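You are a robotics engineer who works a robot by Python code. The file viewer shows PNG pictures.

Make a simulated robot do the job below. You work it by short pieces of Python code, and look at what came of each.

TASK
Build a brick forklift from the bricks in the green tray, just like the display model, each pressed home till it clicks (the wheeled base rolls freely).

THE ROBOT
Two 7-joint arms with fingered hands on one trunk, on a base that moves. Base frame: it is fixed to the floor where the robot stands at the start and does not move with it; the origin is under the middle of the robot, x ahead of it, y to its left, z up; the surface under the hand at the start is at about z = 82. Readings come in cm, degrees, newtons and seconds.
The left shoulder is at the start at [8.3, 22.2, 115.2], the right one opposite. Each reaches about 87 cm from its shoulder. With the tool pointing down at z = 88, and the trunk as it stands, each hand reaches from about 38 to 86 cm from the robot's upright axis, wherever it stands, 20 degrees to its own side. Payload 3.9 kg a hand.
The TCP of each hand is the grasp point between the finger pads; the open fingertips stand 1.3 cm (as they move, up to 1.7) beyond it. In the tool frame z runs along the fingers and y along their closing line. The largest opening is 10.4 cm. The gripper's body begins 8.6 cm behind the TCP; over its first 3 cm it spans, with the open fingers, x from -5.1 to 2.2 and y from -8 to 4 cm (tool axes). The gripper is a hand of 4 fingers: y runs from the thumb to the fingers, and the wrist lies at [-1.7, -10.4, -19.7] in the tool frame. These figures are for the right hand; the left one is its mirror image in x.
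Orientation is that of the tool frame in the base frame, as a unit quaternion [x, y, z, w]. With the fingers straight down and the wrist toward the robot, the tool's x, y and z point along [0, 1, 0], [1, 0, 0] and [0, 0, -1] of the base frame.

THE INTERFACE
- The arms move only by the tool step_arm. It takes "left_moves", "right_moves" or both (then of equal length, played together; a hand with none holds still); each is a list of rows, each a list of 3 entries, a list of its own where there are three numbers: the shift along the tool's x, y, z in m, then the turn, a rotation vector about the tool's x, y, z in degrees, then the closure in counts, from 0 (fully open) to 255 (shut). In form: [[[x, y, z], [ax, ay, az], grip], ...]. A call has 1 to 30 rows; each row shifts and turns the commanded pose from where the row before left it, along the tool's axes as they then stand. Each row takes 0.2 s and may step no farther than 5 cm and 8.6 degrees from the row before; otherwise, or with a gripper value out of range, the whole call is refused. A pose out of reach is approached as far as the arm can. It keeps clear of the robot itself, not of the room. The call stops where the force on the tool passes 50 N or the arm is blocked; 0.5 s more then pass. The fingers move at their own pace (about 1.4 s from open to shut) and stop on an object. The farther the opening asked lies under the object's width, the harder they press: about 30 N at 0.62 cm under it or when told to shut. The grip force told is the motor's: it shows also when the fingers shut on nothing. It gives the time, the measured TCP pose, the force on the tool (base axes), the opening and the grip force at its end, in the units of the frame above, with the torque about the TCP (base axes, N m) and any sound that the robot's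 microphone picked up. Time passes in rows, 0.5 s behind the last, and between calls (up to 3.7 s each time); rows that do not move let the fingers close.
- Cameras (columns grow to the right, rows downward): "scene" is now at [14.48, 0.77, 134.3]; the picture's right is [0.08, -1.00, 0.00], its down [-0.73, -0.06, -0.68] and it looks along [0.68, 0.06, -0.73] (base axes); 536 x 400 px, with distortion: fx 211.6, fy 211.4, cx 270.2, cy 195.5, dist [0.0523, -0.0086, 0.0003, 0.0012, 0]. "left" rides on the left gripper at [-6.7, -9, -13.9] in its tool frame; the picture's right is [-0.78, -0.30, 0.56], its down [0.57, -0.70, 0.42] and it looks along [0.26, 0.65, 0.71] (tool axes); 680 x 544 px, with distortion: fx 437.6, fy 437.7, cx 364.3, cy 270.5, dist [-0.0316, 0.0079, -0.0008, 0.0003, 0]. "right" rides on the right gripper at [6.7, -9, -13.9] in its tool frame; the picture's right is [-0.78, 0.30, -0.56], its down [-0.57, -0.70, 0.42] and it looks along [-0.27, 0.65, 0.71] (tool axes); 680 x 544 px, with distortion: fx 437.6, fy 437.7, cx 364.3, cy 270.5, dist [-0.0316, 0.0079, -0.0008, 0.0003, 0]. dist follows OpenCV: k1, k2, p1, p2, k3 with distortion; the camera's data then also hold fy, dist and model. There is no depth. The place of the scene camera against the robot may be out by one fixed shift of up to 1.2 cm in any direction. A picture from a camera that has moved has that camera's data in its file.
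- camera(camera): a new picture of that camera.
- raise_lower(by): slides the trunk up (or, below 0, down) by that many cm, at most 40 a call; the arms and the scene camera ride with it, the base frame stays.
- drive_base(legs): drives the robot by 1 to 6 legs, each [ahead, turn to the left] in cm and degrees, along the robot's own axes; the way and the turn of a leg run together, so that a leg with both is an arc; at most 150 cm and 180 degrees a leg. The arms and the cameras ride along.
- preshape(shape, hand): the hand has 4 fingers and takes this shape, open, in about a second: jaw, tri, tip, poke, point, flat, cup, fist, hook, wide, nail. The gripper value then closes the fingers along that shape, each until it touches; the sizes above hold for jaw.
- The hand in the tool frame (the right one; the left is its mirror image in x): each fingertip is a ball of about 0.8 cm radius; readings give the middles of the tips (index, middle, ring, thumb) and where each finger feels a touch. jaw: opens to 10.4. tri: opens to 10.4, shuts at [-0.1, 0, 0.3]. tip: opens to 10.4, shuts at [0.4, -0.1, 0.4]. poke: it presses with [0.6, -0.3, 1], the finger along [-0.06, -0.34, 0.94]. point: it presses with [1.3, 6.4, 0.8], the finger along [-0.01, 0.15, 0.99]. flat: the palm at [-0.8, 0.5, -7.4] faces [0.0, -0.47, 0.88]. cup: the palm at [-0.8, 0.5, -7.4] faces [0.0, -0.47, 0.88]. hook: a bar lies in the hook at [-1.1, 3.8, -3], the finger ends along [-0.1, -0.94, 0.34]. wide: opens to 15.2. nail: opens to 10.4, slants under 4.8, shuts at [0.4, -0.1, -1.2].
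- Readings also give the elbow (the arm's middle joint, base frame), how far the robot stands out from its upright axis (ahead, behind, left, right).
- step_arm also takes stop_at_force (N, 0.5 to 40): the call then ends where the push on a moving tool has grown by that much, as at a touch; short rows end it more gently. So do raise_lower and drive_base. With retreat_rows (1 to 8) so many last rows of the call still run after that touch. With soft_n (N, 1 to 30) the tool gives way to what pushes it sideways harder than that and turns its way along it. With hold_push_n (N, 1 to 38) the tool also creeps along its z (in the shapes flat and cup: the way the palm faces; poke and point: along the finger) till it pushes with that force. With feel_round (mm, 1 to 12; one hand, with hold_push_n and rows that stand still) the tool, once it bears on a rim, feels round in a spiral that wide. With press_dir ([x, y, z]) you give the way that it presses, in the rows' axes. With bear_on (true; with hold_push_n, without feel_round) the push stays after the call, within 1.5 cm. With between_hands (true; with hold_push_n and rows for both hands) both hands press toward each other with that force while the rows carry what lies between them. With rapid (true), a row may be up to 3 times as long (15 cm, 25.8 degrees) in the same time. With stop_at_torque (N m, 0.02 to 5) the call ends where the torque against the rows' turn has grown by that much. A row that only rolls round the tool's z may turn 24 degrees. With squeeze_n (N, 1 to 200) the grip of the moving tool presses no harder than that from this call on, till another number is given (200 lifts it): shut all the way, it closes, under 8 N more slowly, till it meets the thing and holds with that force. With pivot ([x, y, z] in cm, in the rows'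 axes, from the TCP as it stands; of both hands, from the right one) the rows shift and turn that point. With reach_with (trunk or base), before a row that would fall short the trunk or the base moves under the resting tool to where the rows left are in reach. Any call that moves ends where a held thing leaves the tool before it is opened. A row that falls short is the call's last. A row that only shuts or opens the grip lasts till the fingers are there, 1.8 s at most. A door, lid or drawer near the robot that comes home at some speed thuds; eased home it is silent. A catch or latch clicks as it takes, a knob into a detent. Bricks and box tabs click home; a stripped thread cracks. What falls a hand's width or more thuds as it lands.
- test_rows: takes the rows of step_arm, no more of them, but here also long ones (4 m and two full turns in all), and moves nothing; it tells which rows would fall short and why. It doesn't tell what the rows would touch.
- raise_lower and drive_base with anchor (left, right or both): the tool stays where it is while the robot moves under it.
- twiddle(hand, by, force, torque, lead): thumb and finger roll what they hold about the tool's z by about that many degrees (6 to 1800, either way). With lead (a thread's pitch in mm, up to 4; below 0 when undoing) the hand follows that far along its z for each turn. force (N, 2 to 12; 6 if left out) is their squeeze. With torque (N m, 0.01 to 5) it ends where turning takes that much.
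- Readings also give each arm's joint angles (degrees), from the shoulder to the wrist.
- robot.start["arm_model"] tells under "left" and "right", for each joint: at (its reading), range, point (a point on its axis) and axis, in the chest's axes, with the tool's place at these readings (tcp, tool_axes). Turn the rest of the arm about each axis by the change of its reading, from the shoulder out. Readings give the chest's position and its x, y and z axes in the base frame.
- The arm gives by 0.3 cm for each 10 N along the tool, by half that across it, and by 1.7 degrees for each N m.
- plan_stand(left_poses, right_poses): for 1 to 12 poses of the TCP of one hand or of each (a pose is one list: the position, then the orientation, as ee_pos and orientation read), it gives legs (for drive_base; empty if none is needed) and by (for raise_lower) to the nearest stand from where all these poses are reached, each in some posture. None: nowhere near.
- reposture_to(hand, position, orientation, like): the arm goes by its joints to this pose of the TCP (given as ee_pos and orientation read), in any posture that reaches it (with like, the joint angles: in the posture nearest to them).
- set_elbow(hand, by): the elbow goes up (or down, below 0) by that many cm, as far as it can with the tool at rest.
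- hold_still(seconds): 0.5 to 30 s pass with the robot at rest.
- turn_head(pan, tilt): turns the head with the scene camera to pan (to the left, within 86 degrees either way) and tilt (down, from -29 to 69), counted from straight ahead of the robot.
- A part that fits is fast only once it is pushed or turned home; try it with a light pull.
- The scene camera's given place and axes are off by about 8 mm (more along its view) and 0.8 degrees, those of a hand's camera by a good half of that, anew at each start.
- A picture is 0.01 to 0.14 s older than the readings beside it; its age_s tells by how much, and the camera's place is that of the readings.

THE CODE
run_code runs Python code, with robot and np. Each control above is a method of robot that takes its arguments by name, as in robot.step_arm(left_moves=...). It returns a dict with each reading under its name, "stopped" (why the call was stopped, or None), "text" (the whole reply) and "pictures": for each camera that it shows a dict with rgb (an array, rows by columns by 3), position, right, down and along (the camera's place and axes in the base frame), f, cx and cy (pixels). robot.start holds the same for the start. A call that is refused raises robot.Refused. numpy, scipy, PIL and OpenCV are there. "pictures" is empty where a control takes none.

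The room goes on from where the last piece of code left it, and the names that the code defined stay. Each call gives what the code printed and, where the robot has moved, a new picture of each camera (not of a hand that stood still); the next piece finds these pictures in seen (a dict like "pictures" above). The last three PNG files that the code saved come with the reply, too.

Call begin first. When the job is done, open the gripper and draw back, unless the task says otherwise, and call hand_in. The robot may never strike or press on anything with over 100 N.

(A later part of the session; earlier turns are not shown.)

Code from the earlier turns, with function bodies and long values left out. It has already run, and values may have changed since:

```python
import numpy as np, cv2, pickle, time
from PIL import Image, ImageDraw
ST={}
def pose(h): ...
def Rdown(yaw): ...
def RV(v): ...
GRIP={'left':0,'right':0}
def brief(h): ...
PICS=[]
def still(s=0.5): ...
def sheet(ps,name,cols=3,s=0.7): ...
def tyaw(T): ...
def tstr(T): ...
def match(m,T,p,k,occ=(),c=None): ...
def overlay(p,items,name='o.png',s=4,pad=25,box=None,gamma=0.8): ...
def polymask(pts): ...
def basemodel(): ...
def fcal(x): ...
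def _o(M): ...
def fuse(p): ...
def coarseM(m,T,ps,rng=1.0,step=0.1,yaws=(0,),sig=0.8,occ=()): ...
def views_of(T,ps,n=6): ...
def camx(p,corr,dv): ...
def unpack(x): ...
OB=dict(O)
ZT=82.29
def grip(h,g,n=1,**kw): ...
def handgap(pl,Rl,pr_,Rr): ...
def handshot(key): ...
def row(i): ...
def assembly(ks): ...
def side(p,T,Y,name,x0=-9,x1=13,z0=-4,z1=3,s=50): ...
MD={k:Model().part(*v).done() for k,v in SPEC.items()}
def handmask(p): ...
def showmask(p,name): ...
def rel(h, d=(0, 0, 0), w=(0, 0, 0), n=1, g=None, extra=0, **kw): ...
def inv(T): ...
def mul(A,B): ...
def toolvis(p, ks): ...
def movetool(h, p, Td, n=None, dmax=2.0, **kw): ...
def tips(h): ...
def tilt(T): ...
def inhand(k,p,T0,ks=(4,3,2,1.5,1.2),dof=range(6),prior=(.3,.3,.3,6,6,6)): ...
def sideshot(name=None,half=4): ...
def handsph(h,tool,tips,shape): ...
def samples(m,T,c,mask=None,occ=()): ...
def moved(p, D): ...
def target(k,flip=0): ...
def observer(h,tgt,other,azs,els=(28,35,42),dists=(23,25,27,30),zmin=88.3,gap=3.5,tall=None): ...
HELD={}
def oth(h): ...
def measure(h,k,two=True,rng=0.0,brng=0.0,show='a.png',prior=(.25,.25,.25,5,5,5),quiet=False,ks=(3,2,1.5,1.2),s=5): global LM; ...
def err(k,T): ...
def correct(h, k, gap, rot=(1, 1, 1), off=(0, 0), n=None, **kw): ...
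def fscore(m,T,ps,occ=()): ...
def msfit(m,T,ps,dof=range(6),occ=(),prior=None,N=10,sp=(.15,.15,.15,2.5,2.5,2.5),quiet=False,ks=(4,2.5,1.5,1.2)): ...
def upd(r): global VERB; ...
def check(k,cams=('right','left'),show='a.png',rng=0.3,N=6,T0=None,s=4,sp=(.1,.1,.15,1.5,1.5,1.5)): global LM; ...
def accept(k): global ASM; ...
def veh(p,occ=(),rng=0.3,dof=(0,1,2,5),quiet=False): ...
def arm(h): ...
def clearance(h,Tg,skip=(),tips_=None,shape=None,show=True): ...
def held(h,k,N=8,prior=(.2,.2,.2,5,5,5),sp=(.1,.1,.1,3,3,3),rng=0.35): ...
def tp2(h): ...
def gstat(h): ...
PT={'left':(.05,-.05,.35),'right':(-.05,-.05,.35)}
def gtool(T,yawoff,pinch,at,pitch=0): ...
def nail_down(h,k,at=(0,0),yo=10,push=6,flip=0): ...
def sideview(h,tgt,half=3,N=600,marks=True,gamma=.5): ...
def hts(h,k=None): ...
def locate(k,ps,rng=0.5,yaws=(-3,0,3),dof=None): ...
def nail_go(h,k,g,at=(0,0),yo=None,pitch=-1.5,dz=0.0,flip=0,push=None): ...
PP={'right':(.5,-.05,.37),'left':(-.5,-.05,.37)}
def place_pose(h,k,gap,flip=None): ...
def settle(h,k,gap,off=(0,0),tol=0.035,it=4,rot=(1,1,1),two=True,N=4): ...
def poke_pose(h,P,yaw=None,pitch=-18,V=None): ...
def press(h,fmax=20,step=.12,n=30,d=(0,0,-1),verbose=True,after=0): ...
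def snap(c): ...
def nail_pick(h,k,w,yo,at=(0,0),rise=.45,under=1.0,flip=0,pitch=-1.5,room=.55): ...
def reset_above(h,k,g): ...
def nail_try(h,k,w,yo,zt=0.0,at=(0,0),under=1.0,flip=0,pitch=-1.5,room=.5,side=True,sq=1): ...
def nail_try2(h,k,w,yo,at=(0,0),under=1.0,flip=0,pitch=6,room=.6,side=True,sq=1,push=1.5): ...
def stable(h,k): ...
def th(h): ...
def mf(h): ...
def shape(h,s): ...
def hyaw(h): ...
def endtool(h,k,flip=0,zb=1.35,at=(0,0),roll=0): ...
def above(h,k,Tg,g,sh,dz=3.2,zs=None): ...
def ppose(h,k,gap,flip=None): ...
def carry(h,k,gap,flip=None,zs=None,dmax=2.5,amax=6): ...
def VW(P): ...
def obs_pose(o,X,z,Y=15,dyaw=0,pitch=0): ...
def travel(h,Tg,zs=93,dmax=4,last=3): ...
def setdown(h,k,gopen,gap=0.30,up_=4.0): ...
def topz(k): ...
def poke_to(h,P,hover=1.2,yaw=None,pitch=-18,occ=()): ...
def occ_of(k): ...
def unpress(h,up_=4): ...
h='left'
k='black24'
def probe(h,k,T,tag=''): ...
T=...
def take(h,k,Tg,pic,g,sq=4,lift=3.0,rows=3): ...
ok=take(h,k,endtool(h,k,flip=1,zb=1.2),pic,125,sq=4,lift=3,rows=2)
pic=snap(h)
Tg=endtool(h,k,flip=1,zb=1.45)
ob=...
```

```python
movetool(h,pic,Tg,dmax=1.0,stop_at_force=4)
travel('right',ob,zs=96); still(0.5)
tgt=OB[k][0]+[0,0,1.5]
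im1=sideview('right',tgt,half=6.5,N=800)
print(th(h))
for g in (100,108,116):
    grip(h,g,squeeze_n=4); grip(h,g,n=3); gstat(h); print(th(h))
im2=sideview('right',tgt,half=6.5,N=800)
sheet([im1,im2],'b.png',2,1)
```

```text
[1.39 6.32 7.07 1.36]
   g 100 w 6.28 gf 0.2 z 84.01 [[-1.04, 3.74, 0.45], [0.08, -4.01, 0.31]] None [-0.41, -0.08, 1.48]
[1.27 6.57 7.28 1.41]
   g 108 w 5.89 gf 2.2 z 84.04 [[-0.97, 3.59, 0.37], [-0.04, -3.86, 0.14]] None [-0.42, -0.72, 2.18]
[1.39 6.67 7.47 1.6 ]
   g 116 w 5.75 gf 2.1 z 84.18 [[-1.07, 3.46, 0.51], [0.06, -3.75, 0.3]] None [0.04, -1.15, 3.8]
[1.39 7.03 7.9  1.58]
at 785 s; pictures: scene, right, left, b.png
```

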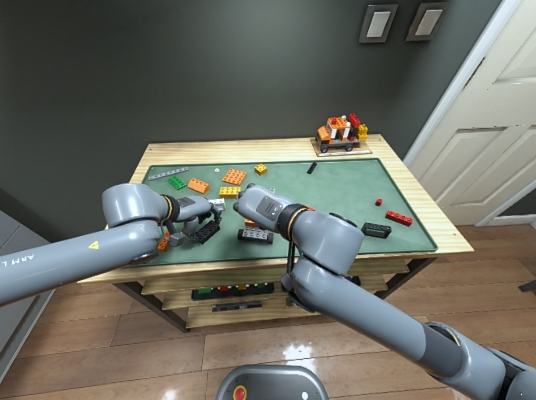

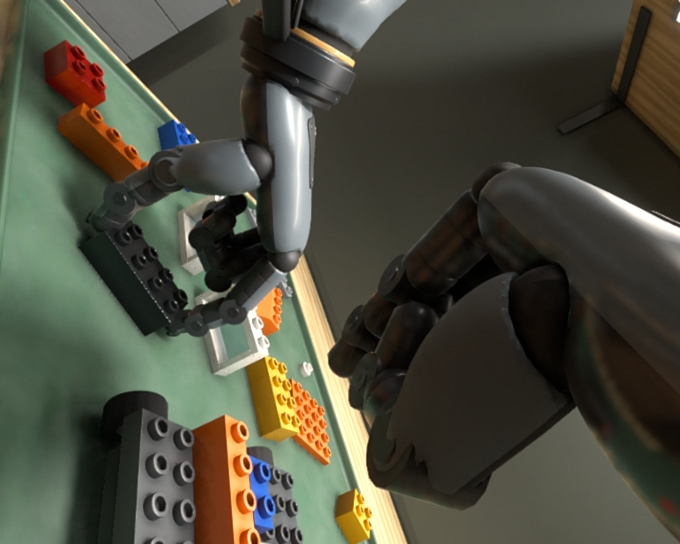

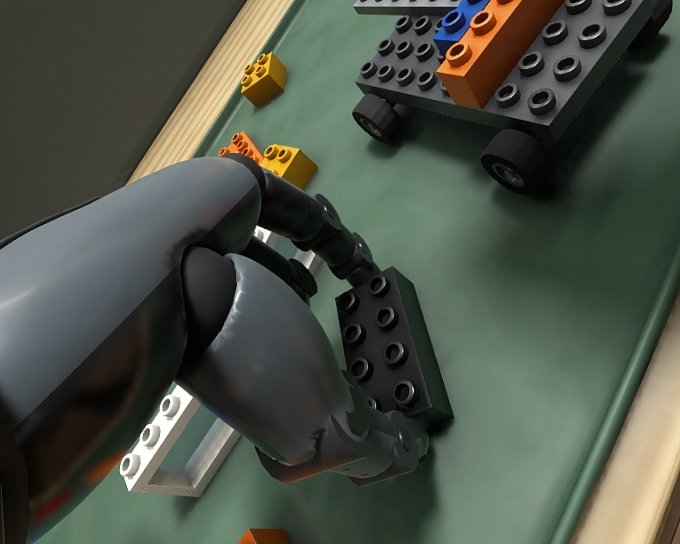

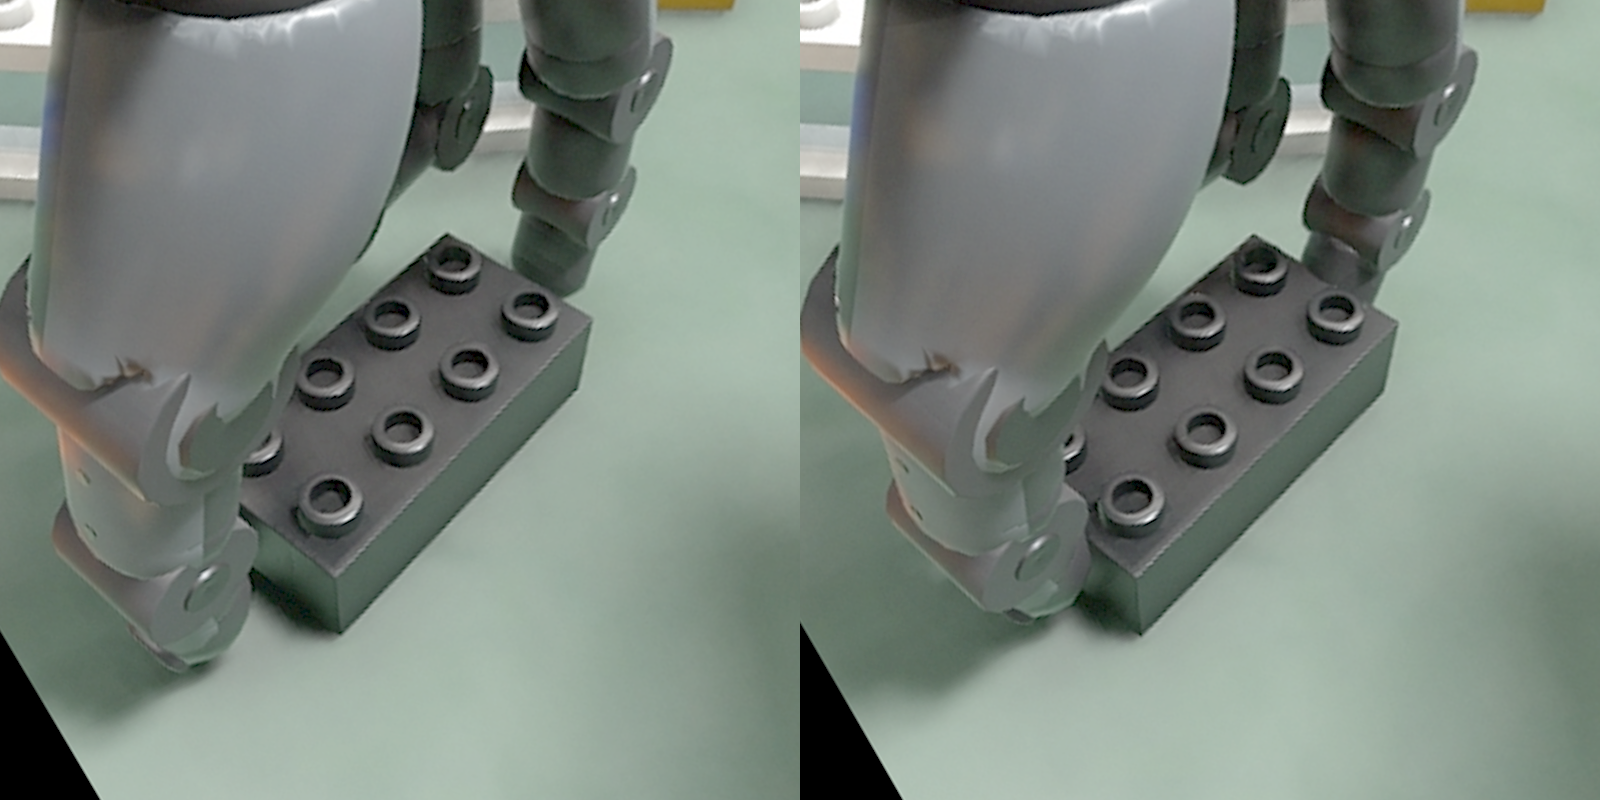

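```python
im=sideview('left',tgt+[0,0,1.5],half=7.5,N=1300,gamma=0.45); im.save('b.png')
```

```text
Traceback (most recent call last):
  File "code110", line 2, in <module>
    im=sideview('left',tgt+[0,0,1.5],half=7.5,N=1300,gamma=0.45); im.save('b.png')
                                                                  ^^^^^^^
AttributeError: 'numpy.ndarray' object has no attribute 'save'. Did you mean: 'ravel'?
at 785 s; pictures: none, as the robot has not moved
```

```python
Image.fromarray(np.asarray(im).astype('uint8')).save('b.png')
```

```text
at 785 s; pictures: b.png
```

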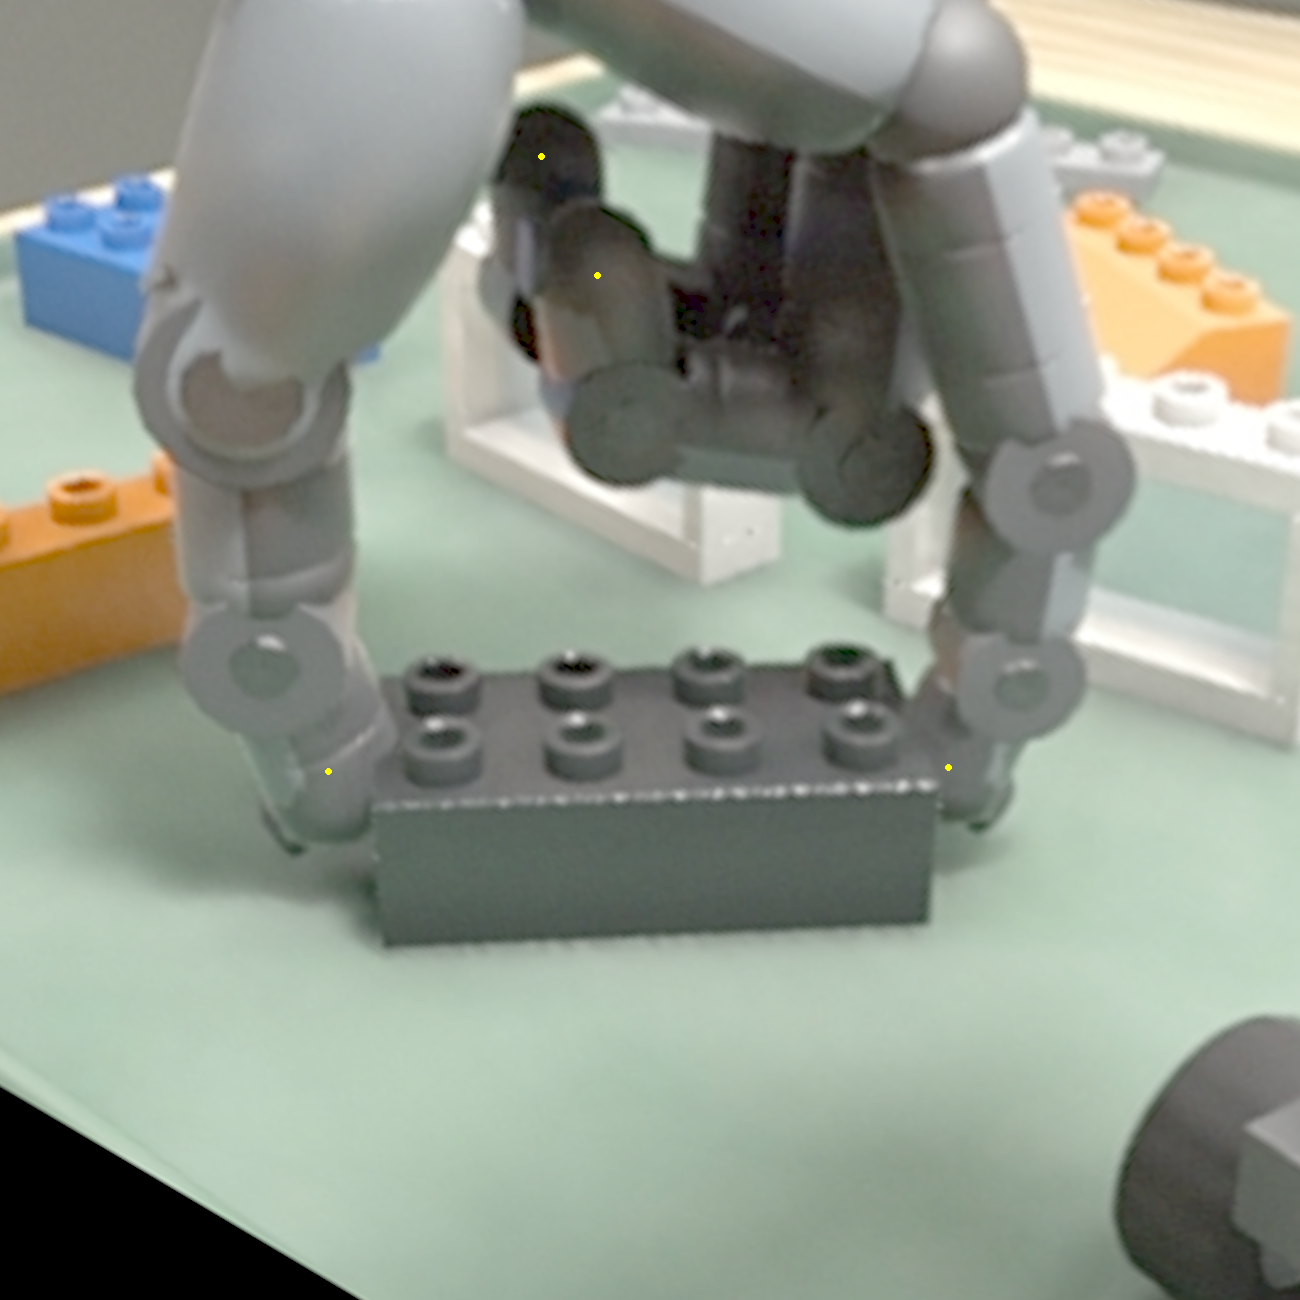

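```python
def trial(h,k,yo,at,g=125,sq=4,go=75,pinch=None,roll=0):
    grip(h,go,n=1); still(0.5); pic=snap(h); T=locate(k,[pic]); OB[k]=T
    pn=np.array(pinch or PP[h]); R=Rdown(tyaw(T)+yo)@RV([0,roll,0]); Tg=(T[0]+T[1]@np.array(at)-R@pn,R)
    movetool(h,pic,Tg,dmax=1.0,stop_at_force=4); still(0.5); F0=np.array(ST[h+'_mean force'])
    grip(h,g,squeeze_n=sq); grip(h,g,n=3)
    F=np.array(ST[h+'_mean force']); R=pose(h)[1]; tp=np.array(ST[h+'_fingertips'])
    print('  ->',yo,at,'F0z %.1f'%F0[2],'Ftool',(F@R).round(1),'Mtool',(np.array(ST[h+'_moment'])@R*100).round(0),'gf',ST[h+'_grasp_force'],'w',ST[h+'_gripper_width'],'h',th(h)[[0,3]],'touch',ST.get(h+'_touch') if h+'_touch' in ST['last'] else None)
trial(h,k,-82.5,(0.7,0,1.35))
trial(h,k,-82.5,(-0.7,0,1.35))
trial(h,k,-90,(0,0,1.35))
trial(h,k,-82.5,(0,0,1.7))
trial(h,k,-82.5,(0,0,1.35),g=140,sq=9)
```

```text
black24 [41.71 23.17 82.25] yaw 69.01 up [0.000 0.000] score 0.66 n 348
  -> -82.5 (0.7, 0, 1.35) F0z 0.3 Ftool [-1.   0.4 -3.8] Mtool [ 4.  4. -2.] gf 4.7 w 5.56 h [1.27 1.46] touch [[-0.93, 3.06, 0.51], None, None, [-0.01, -3.25, 0.31]]
   black24 [41.68 23.20 82.22] yaw 68.74 up [0.000 0.000] score 0.69 n 371
  -> -82.5 (-0.7, 0, 1.35) F0z -0.3 Ftool [-1.1  0.3 -3.8] Mtool [-10.  -9.   2.] gf 4.2 w 5.57 h [1.46 1.58] touch None
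   black24 [41.51 23.24 82.25] yaw 68.20 up [0.000 0.000] score 0.61 n 321
  -> -90 (0, 0, 1.35) F0z -0.2 Ftool [ 1.4  0.4 -4.4] Mtool [ 1. -2. -6.] gf 4.9 w 5.56 h [1.21 1.28] touch [[-0.95, 3.03, 0.42], None, None, [-0.02, -3.25, 0.36]]
   black24 [41.61 23.12 82.27] yaw 63.48 up [0.000 0.000] score 0.63 n 350
  -> -82.5 (0, 0, 1.7) F0z -0.1 Ftool [-0.8  0.3 -2.8] Mtool [ -9. -11.   3.] gf 3.9 w 5.62 h [1.82 1.75] touch None
   black24 [41.62 23.16 82.26] yaw 62.97 up [0.000 0.000] score 0.69 n 345
  -> -82.5 (0, 0, 1.35) F0z -0.2 Ftool [-1.4  0.7 -3.7] Mtool [-12. -16.   9.] gf 9.5 w 5.25 h [1.22 1.3 ] touch None
at 811 s; pictures: scene, left
```

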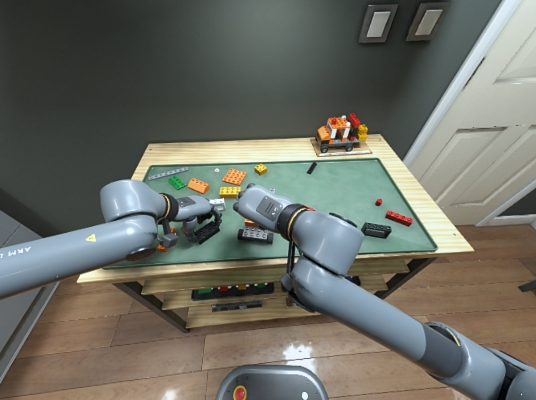

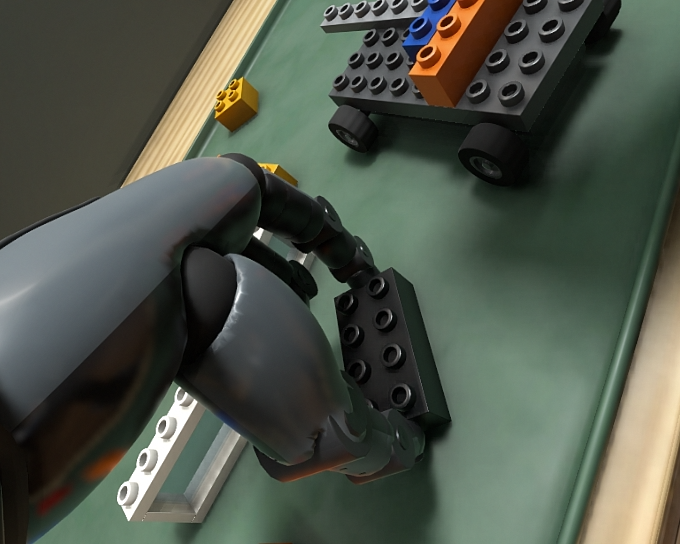

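```python
still(0.5); print('\n'.join(l for l in ST['text'].split('\n') if not l.startswith(('right','chest','head','stands','trunk','robot'))))
T=probe(h,k,OB[k],'closed')
for i in range(4):
    rel(h,d=(0,0,0.15),extra=3); T=probe(h,k,T,'up%d'%i); print('     M',(np.array(ST[h+'_moment'])@pose(h)[1]*100).round(0),ST['last'].get('left_touch'))
```

```text
clock: 811.8
left_ee_pos: [41.7, 23.68, 83.93]
left_orientation: [0.815, 0.579, 0.002, -0.001]
left_wrist_force: [-0.1, -1.5, 2.5]
left_mean force: [-0.61, -1.4, 3.19]
left_moment: [0.08, 0.01, -0.02]
left_gripper_width: 5.27
left_grasp_force: 8.9
left_shape: tip
left_fingertips: [[-0.96, 3.19, 0.4], [1.09, -0.32, -5.65], [3.03, -0.53, -6.35], [0.08, -3.68, 0.28]]
left_touch: [[-0.89, 2.98, 0.33], -, -, [0.08, -3.2, 0.31]]
left_joint angles: [18.5, 83.4, -43.5, 136.2, 48.5, -43.2, 30.6]
left_elbow: [1.53, 43.68, 110.79]
closed tcp 1.64 part z -0.06 up [-0.   -0.01] s 0.70 idx [-0.03 -3.28  1.3 ] th [-0.1   3.66  1.42] F [-0.61, -1.4, 3.19] gf 8.9
up0 tcp 1.79 part z -0.06 up [ 0.   -0.01] s 0.70 idx [ 0.04 -3.38  1.46] th [-0.05  3.57  1.56] F [-0.18, -2.02, 2.61] gf 9.1
     M [-14. -13.   8.] None
up1 tcp 1.89 part z -0.07 up [ 0.   -0.01] s 0.69 idx [ 0.   -3.42  1.56] th [-0.09  3.53  1.67] F [-0.27, -1.46, 1.99] gf 9.1
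     M [ 7. 14.  1.] [[-0.91, 3.0, 0.35], None, None, [0.05, -3.31, 0.3]]
up2 tcp 2.14 part z -0.03 up [ 0.   -0.01] s 0.70 idx [ 0.07 -3.36  1.78] th [-0.03  3.59  1.87] F [0.15, -0.99, 1.83] gf 9.0
     M [-18. -11.   9.] None
up3 tcp 2.25 part z 0.04 up [ 0.   -0.01] s 0.70 idx [ 0.01 -3.38  1.83] th [-0.08  3.56  1.91] F [0.01, -1.48, 1.9] gf 9.6
     M [-19. -15.   9.] None
at 816 s; pictures: scene, left
```

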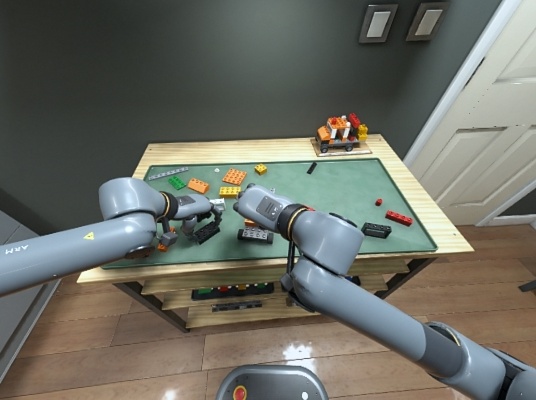

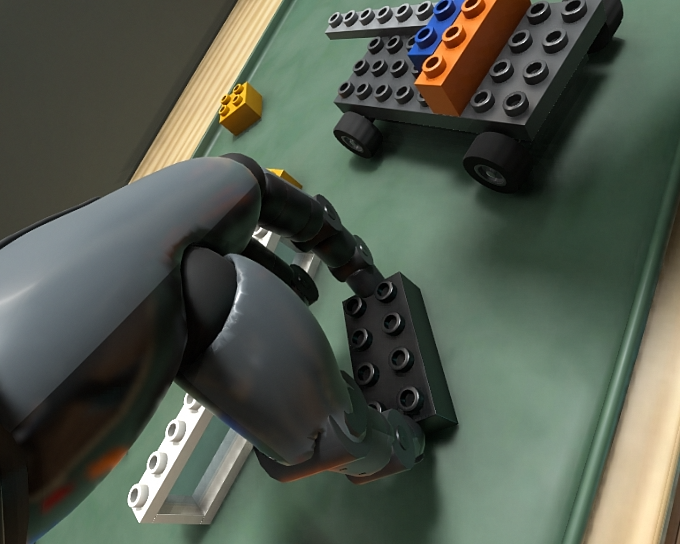

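```python
grip(h,75,n=1); still(0.5); pic=snap(h); OB[k]=locate(k,[pic])
def take2(h,k,Tg,pic,gpre,g,sq=4,v=0.1,nr=8,lift=3.0):
    movetool(h,pic,Tg,dmax=1.2,stop_at_force=4)
    if ST['stopped']: print('STOP',ST['stopped']); brief(h); return False
    if gpre!=GRIP[h]: grip(h,gpre)
    still(0.5); print('   heights',th(h),ST[h+'_mean force'],'w',ST[h+'_gripper_width'])
    HELD[h]=mul(inv(pose(h)),OB[k]); z0=HELD[h][0][2]
    rel(h,d=(0,0,v*nr),n=nr,g=g,squeeze_n=sq); GRIP[h]=g; print('   closed',ST[h+'_wrist_force'],ST[h+'_grasp_force'],ST[h+'_gripper_width'],th(h),ST['last'].get(h+'_touch'))
    rel(h,d=(0,0,lift-v*nr),n=3); still(0.5); gstat(h)
    HELD[h]=(HELD[h][0]+[0,0,0.2],HELD[h][1])
    held(h,k); s=fscore(MD[k],mul(PICS[-1]['tool'],HELD[h]),[PICS[-1]])[0]
    print('   slid %.2f'%(HELD[h][0][2]-z0)); return s>0.42 and ST[h+'_grasp_force']>0.4
ok=take2(h,k,endtool(h,k,flip=1,zb=1.15),pic,90,125); print(ok)
```

```text
black24 [41.52 23.10 82.24] yaw 61.41 up [0.000 0.000] score 0.68 n 345
   heights [0.94 5.99 6.8  1.11] [0.29, -0.15, -0.09] w 6.62
   closed [-0.6, -2.3, 1.9] 4.1 5.54 [1.91 7.55 8.4  2.06] None
   >> ['stopped in row 3 (left hand): the held thing left the tool; the commanded pose is now the measured one']
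   g 125 w 5.29 gf 0.1 z 86.46 [[-1.01, 3.32, 0.38], [0.05, -3.65, 0.27]] None [-0.25, -0.21, -0.19]
  msfit [41.65 23.53 84.87] yaw 59.90 up [-0.054 0.002] score 0.15 n 301
   in hand [-0.25 -0.06  1.61] tilt -3.1 0.1 w 5.29 0.1
   slid 0.22
False
at 823 s; pictures: scene, left
```

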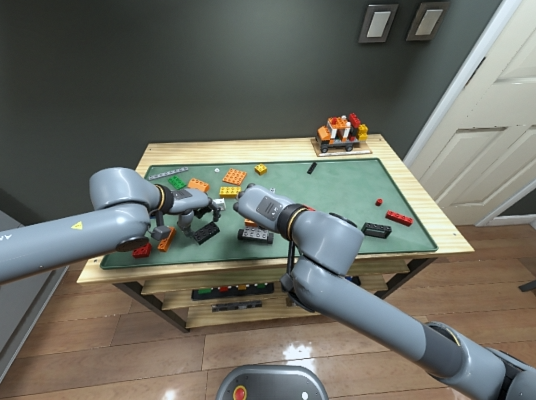

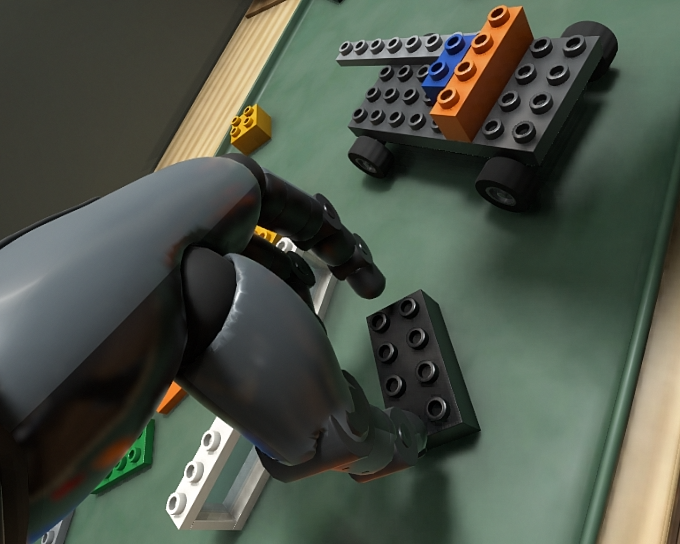

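```python
rel(h,d=(0,0,2),n=1); shape(h,'tri'); grip(h,72); still(0.5); pic=snap(h); OB[k]=locate(k,[pic]); tips(h)
Tg=gtool(OB[k],-90,PT[h],(0,0,1.3)); clearance(h,Tg,skip=(k,))
movetool(h,pic,Tg,dmax=1.2,stop_at_force=4); still(0.5); print(th(h))
def watch(h,n=4):
    for i in range(n):
        still(0.5); R=pose(h)[1]; print('     F',(np.array(ST[h+'_mean force'])@R).round(1),'M',(np.array(ST[h+'_moment'])@R*100).round(0),'gf',ST[h+'_grasp_force'],'w',ST[h+'_gripper_width'],ST['last'].get(h+'_touch'))
for sq in (3,10,20):
    grip(h,160,squeeze_n=sq); print(sq,th(h),ST[h+'_fingertips']); watch(h,3)
```

```text
black24 [41.40 23.20 82.23] yaw 60.81 up [0.000 0.000] score 0.76 n 370
   tips [[-1.03, 4.49, 0.35], [1.02, 4.5, 0.39], [2.98, -0.69, -5.46], [0.02, -4.63, 0.26]]
   clear [(1.98, 'rim'), (2.35, 'winB'), (3.32, 'base')]
[1.19 1.14 6.98 1.27]
3 [1.17 1.19 7.14 1.3 ] [[-0.98, 3.39, 0.44], [1.06, 3.47, 0.42], [3.02, -0.72, -5.54], [0.03, -3.86, 0.29]]
     F [ 0.2  2.1 -3.6] M [-16.   1.  -4.] gf 2.8 w 5.53 None
     F [ 0.5  2.2 -3.8] M [ 5.  1. -1.] gf 2.6 w 5.46 [None, [1.13, 2.99, 0.41], None, [0.06, -3.36, 0.33]]
     F [ 1.1  3.1 -4.5] M [-19.   3.  -7.] gf 3.5 w 5.51 None
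10 [1.29 1.29 7.88 1.37] [[-0.96, 3.29, 0.37], [1.12, 3.27, 0.37], [3.03, -0.56, -6.25], [-0.05, -3.69, 0.25]]
     F [ 0.7  3.2 -4.6] M [-33.   2. -13.] gf 10.5 w 5.19 None
     F [ 1.1  3.6 -4.7] M [10. -3. -0.] gf 9.9 w 5.17 [[-1.05, 2.97, 0.39], [1.11, 2.98, 0.39], None, [-0.07, -3.28, 0.23]]
     F [ 1.8  3.2 -5.4] M [-29.   5. -17.] gf 10.1 w 5.21 None
20 [1.43 1.39 8.2  1.46] [[-0.96, 3.29, 0.37], [1.1, 3.24, 0.41], [2.98, -0.53, -6.43], [-0.04, -3.63, 0.3]]
     F [ 1.5  3.9 -4.6] M [-38.  -4.  -5.] gf 19.3 w 4.8 None
     F [ 0.9  3.8 -4.2] M [9. 2. 2.] gf 19.8 w 4.78 [[-0.95, 2.98, 0.37], [1.11, 3.03, 0.46], None, [0.13, -3.41, 0.33]]
     F [ 0.7  3.5 -3.9] M [-42.  -1.  -6.] gf 20.0 w 4.73 None
at 837 s; pictures: scene, left
```

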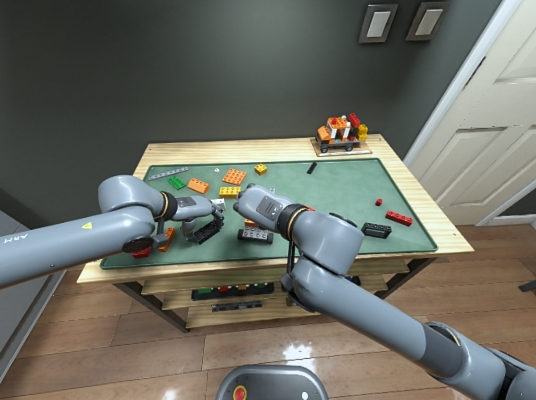

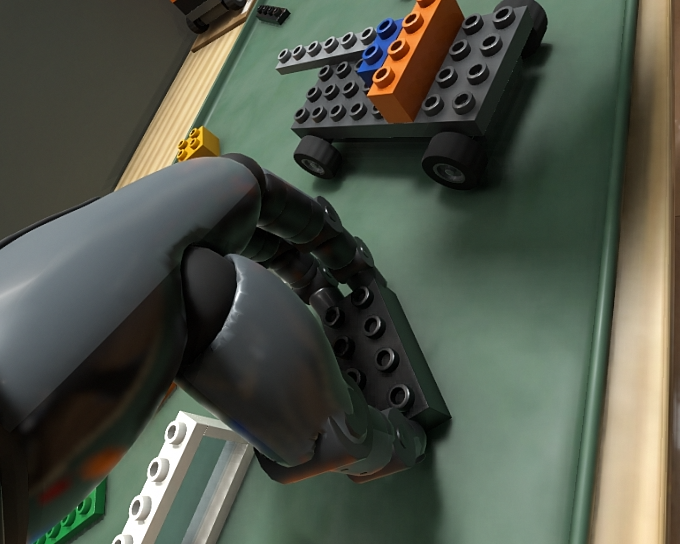

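```python
T=probe(h,k,OB[k],'closed')
rel(h,d=(0,0,0.4),n=1,extra=2); T=probe(h,k,T,'up'); watch(h,2)
```

```text
closed tcp 1.82 part z -0.03 up [-0. -0.] s 0.66 idx [-1.12 -3.26  1.49] th [0.04 3.47 1.57] F [3.4, -1.02, 3.91] gf 20.0
up tcp 2.03 part z 0.13 up [ 0.01 -0.01] s 0.64 idx [-1.19 -3.4   1.54] th [-0.04  3.33  1.61] F [-0.13, 0.32, -0.3] gf 20.0
     F [ 0.1 -0.2  0.1] M [-0.  4. -1.] gf 20.3 w 4.64 [[-0.98, 2.87, 0.41], [1.09, 2.91, 0.53], None, [0.21, -3.51, 0.3]]
     F [-0.2  0.2  0.1] M [-1. -0. -1.] gf 19.6 w 4.64 [[-0.94, 2.92, 0.39], [1.02, 2.94, 0.47], None, [0.1, -3.51, 0.35]]
at 839 s; pictures: scene
```

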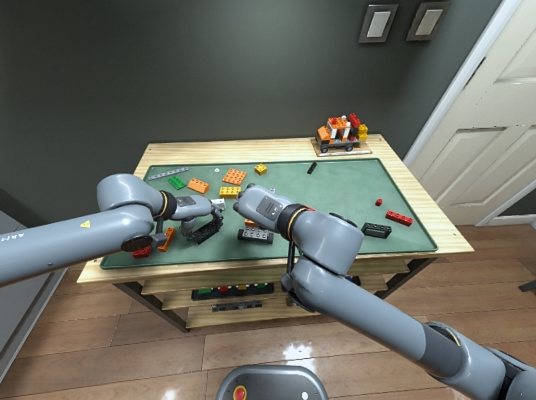

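```python
HELD[h]=mul(inv(pose(h)),T)
rel(h,d=(0,0,2),n=2); still(0.5); held(h,k); gstat(h)
travel('right',obs_pose('right',-2,4.5,Y=16,dyaw=-15),zs=96)
Tg=carry(h,k,3.0,zs=92); arm(h)
E=measure(h,k,rng=0.4,brng=0.3)
```

```text
msfit [41.38 23.44 84.57] yaw 61.11 up [0.005 -0.006] score 0.66 n 267
   in hand [ 0.12 -0.2   1.9 ] tilt 0.3 -0.3 w 4.64 19.6
   g 160 w 4.64 gf 19.6 z 86.39 [[-1.05, 3.1, 0.39], [1.02, 3.05, 0.41], [0.1, -3.63, 0.26]] [[-0.99, 2.87, 0.43], [1.12, 2.88, 0.51], None, [0.06, -3.52, 0.3]] [0.1, 0.02, 0.03]
   place yaw -80 [44.32  9.72 90.41]
   g 160 w 4.64 gf 19.4 z 90.21 [[-1.05, 3.1, 0.39], [1.02, 3.05, 0.41], [0.1, -3.63, 0.26]] [[-1.04, 2.88, 0.36], [1.06, 2.9, 0.5], None, [0.08, -3.52, 0.3]] [0.26, 0.02, 0.22]
    left [47.2, 60.0, -46.7, 123.8, 96.5, -67.3, -33.3] elbow [ 28.59  32.79 107.51]
  veh left [49.09 10.80 85.48] yaw 9.89 up [0.000 0.000] score 0.63 n 377
  veh right [49.16 10.80 85.46] yaw 9.86 up [0.000 0.000] score 0.58 n 935
  msfit [-4.83 0.16 3.03] yaw 0.03 up [-0.000 -0.013] score 0.56 n 349
  black24 err xyz [-0.03 0.16 3.03] rot [0.8 -0.0 0.0] hand [ 0.08 -0.28  1.79]
at 848 s; pictures: scene, right, left, a.png
```

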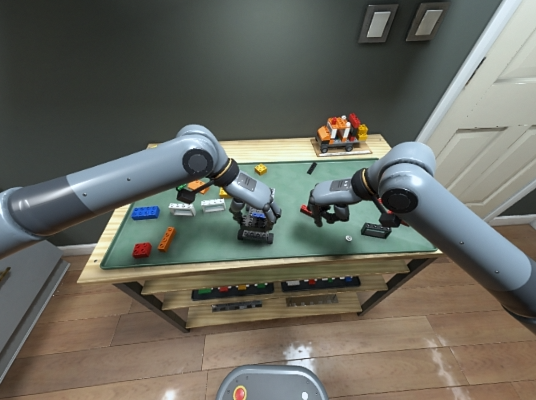

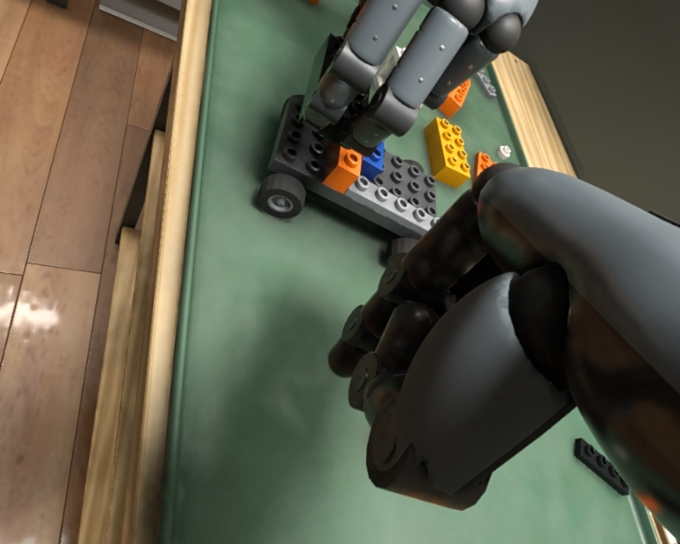

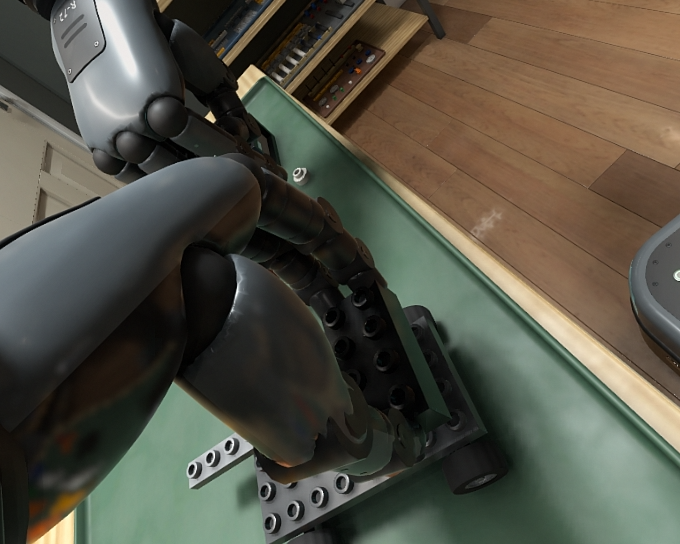

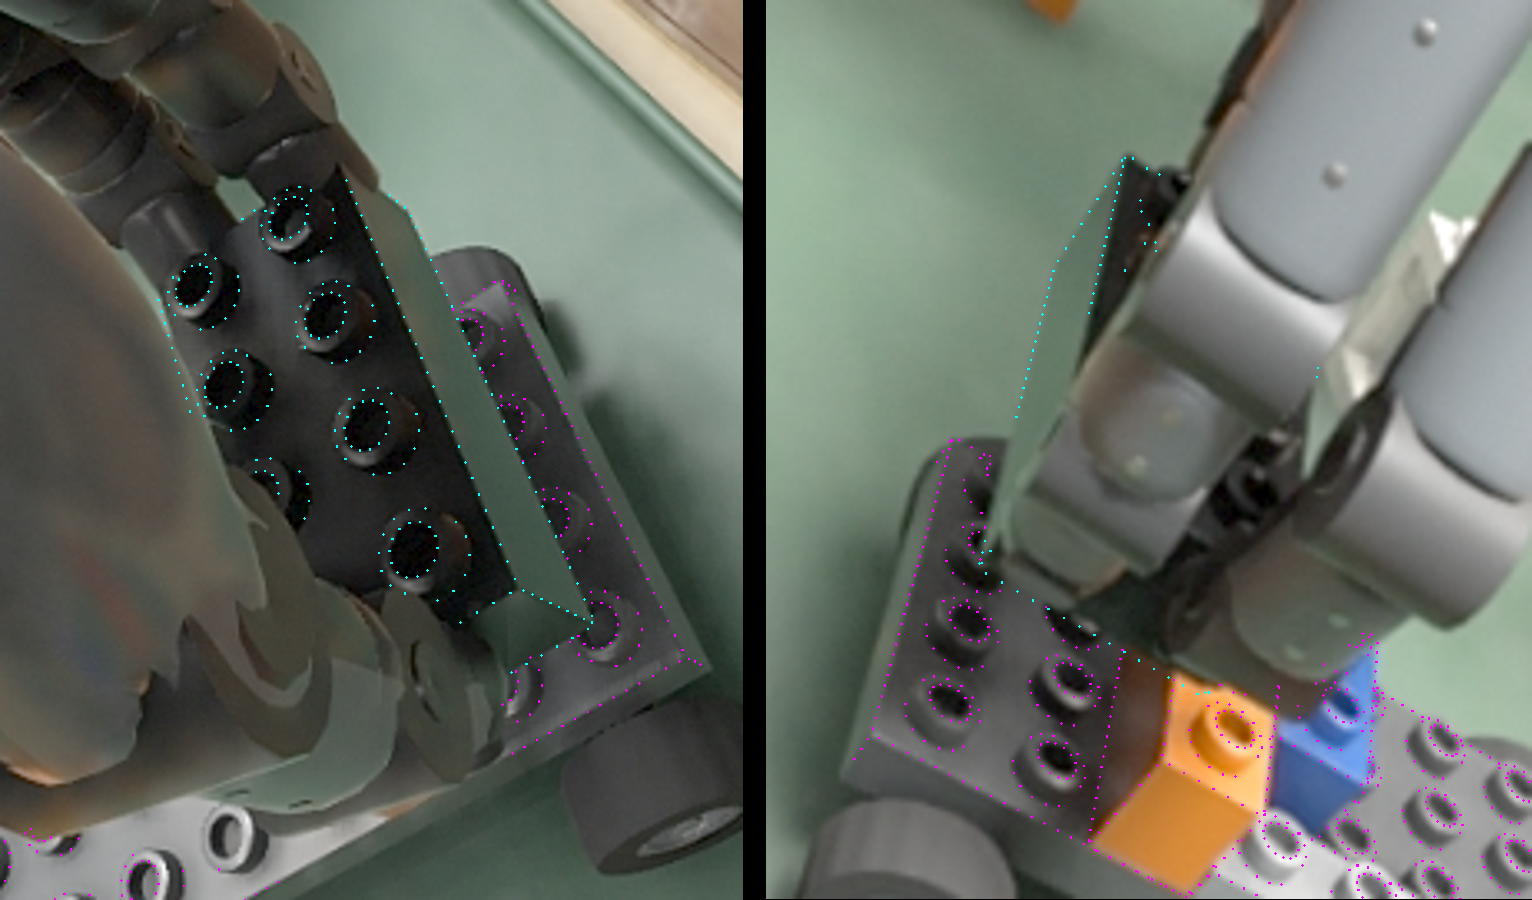

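```python
travel('right',obs_pose('right',-6,4.0,Y=16,dyaw=-25),zs=89); still(0.5)
E=measure(h,k,show=None,N=6)
correct(h,k,1.2,off=(-0.25,0)); still(0.5); E=measure(h,k,show=None,quiet=True,N=4); gstat(h)
settle(h,k,0.6,off=(-0.04,0),it=3); gstat(h)
E=measure(h,k,N=4)
```

```text
veh left [49.09 10.79 85.46] yaw 9.92 up [0.000 0.000] score 0.64 n 377
  veh right [49.13 10.82 85.58] yaw 9.84 up [0.000 0.000] score 0.57 n 815
  msfit [-4.82 0.18 3.06] yaw 0.01 up [-0.003 -0.013] score 0.58 n 459
  black24 err xyz [-0.02 0.18 3.06] rot [0.7 -0.2 0.0] hand [ 0.08 -0.29  1.77]
  black24 err xyz [-0.30 0.10 1.22] rot [0.5 0.2 -0.1] hand [ 0.08 -0.31  1.75]
   g 160 w 4.64 gf 20.0 z 88.49 [[-1.05, 3.1, 0.39], [1.02, 3.05, 0.41], [0.1, -3.63, 0.26]] [[-0.99, 2.85, 0.44], [1.11, 2.86, 0.49], None, [0.07, -3.48, 0.32]] [0.15, -0.2, -0.01]
  black24 err xyz [-0.09 -0.10 0.56] rot [-0.2 0.3 -0.2] hand [ 0.07 -0.3   1.77]
  black24 err xyz [0.00 0.00 0.66] rot [-0.2 -0.1 0.3] hand [ 0.08 -0.28  1.78]
  black24 err xyz [-0.08 0.01 0.55] rot [0.1 -0.2 -0.1] hand [ 0.07 -0.31  1.76]
   g 160 w 4.64 gf 20.0 z 87.87 [[-1.05, 3.1, 0.39], [1.02, 3.05, 0.41], [0.1, -3.63, 0.26]] [[-0.95, 2.93, 0.29], [1.06, 2.9, 0.48], None, [0.07, -3.44, 0.33]] [-0.29, -0.05, -0.15]
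  veh left [49.14 10.70 85.59] yaw 9.95 up [0.000 0.000] score 0.70 n 352
  veh right [49.19 10.85 85.56] yaw 9.89 up [0.000 0.000] score 0.60 n 491
  msfit [-4.88 0.01 0.55] yaw -0.07 up [-0.003 -0.001] score 0.57 n 457
  black24 err xyz [-0.08 0.01 0.55] rot [0.1 -0.2 -0.1] hand [ 0.07 -0.31  1.77]
at 854 s; pictures: scene, right, left, a.png
```

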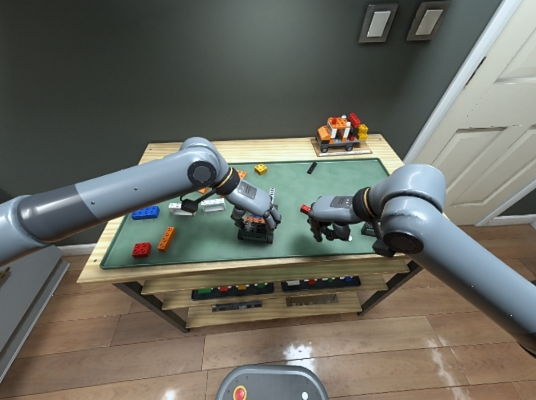

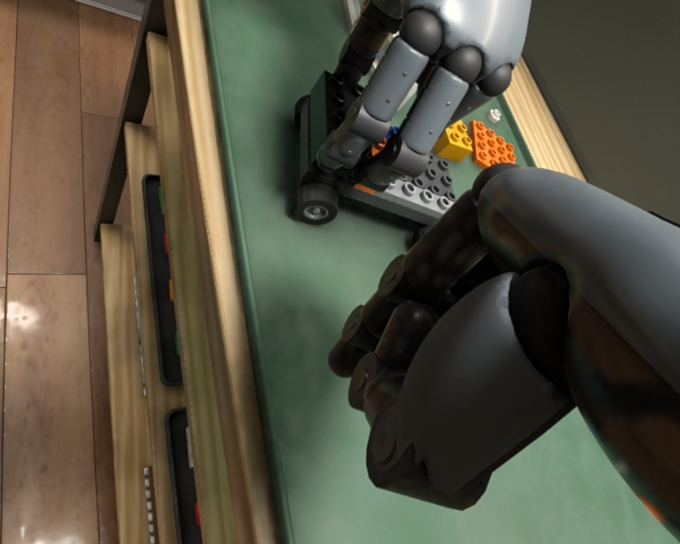

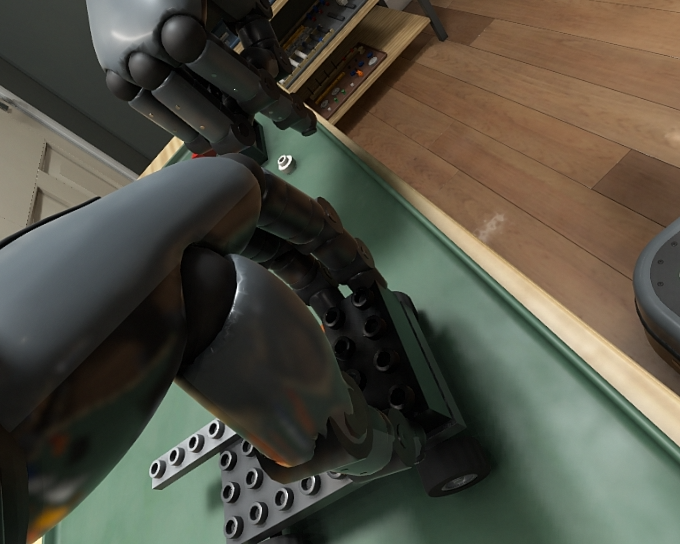

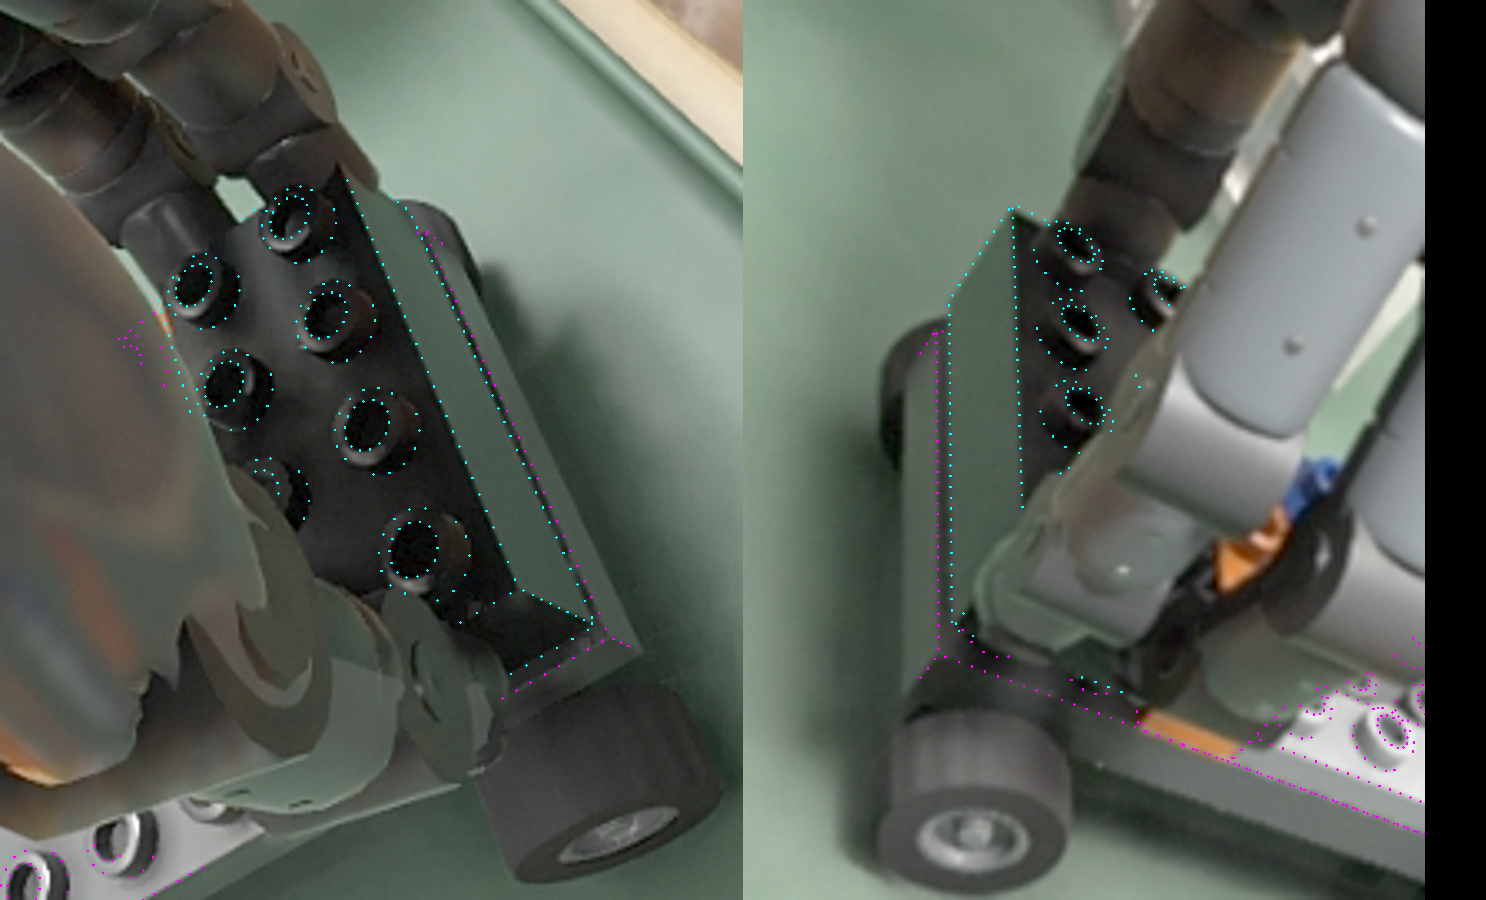

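```python
setdown(h,k,72,gap=0.36)
```

```text
g 160 w 4.64 gf 19.8 z 87.68 [[-1.05, 3.1, 0.39], [1.02, 3.05, 0.41], [0.1, -3.63, 0.26]] [[-1.04, 2.81, 0.37], [1.09, 2.86, 0.44], None, [0.11, -3.52, 0.35]] [0.35, 0.07, -0.31]
  black24 err xyz [0.02 -0.00 0.42] rot [-0.2 -0.0 -0.1] hand [ 0.08 -0.29  1.78]
  veh right [49.25 10.90 85.54] yaw 9.56 up [0.000 0.000] score 0.61 n 580
  veh left [49.24 10.89 85.48] yaw 9.73 up [0.000 0.000] score 0.63 n 243
  msfit [-4.81 0.02 0.38] yaw -0.09 up [0.002 -0.005] score 0.60 n 678
  black24 err xyz [-0.01 0.02 0.38] rot [0.3 0.1 -0.1]
at 858 s; pictures: scene, left, a.png
```

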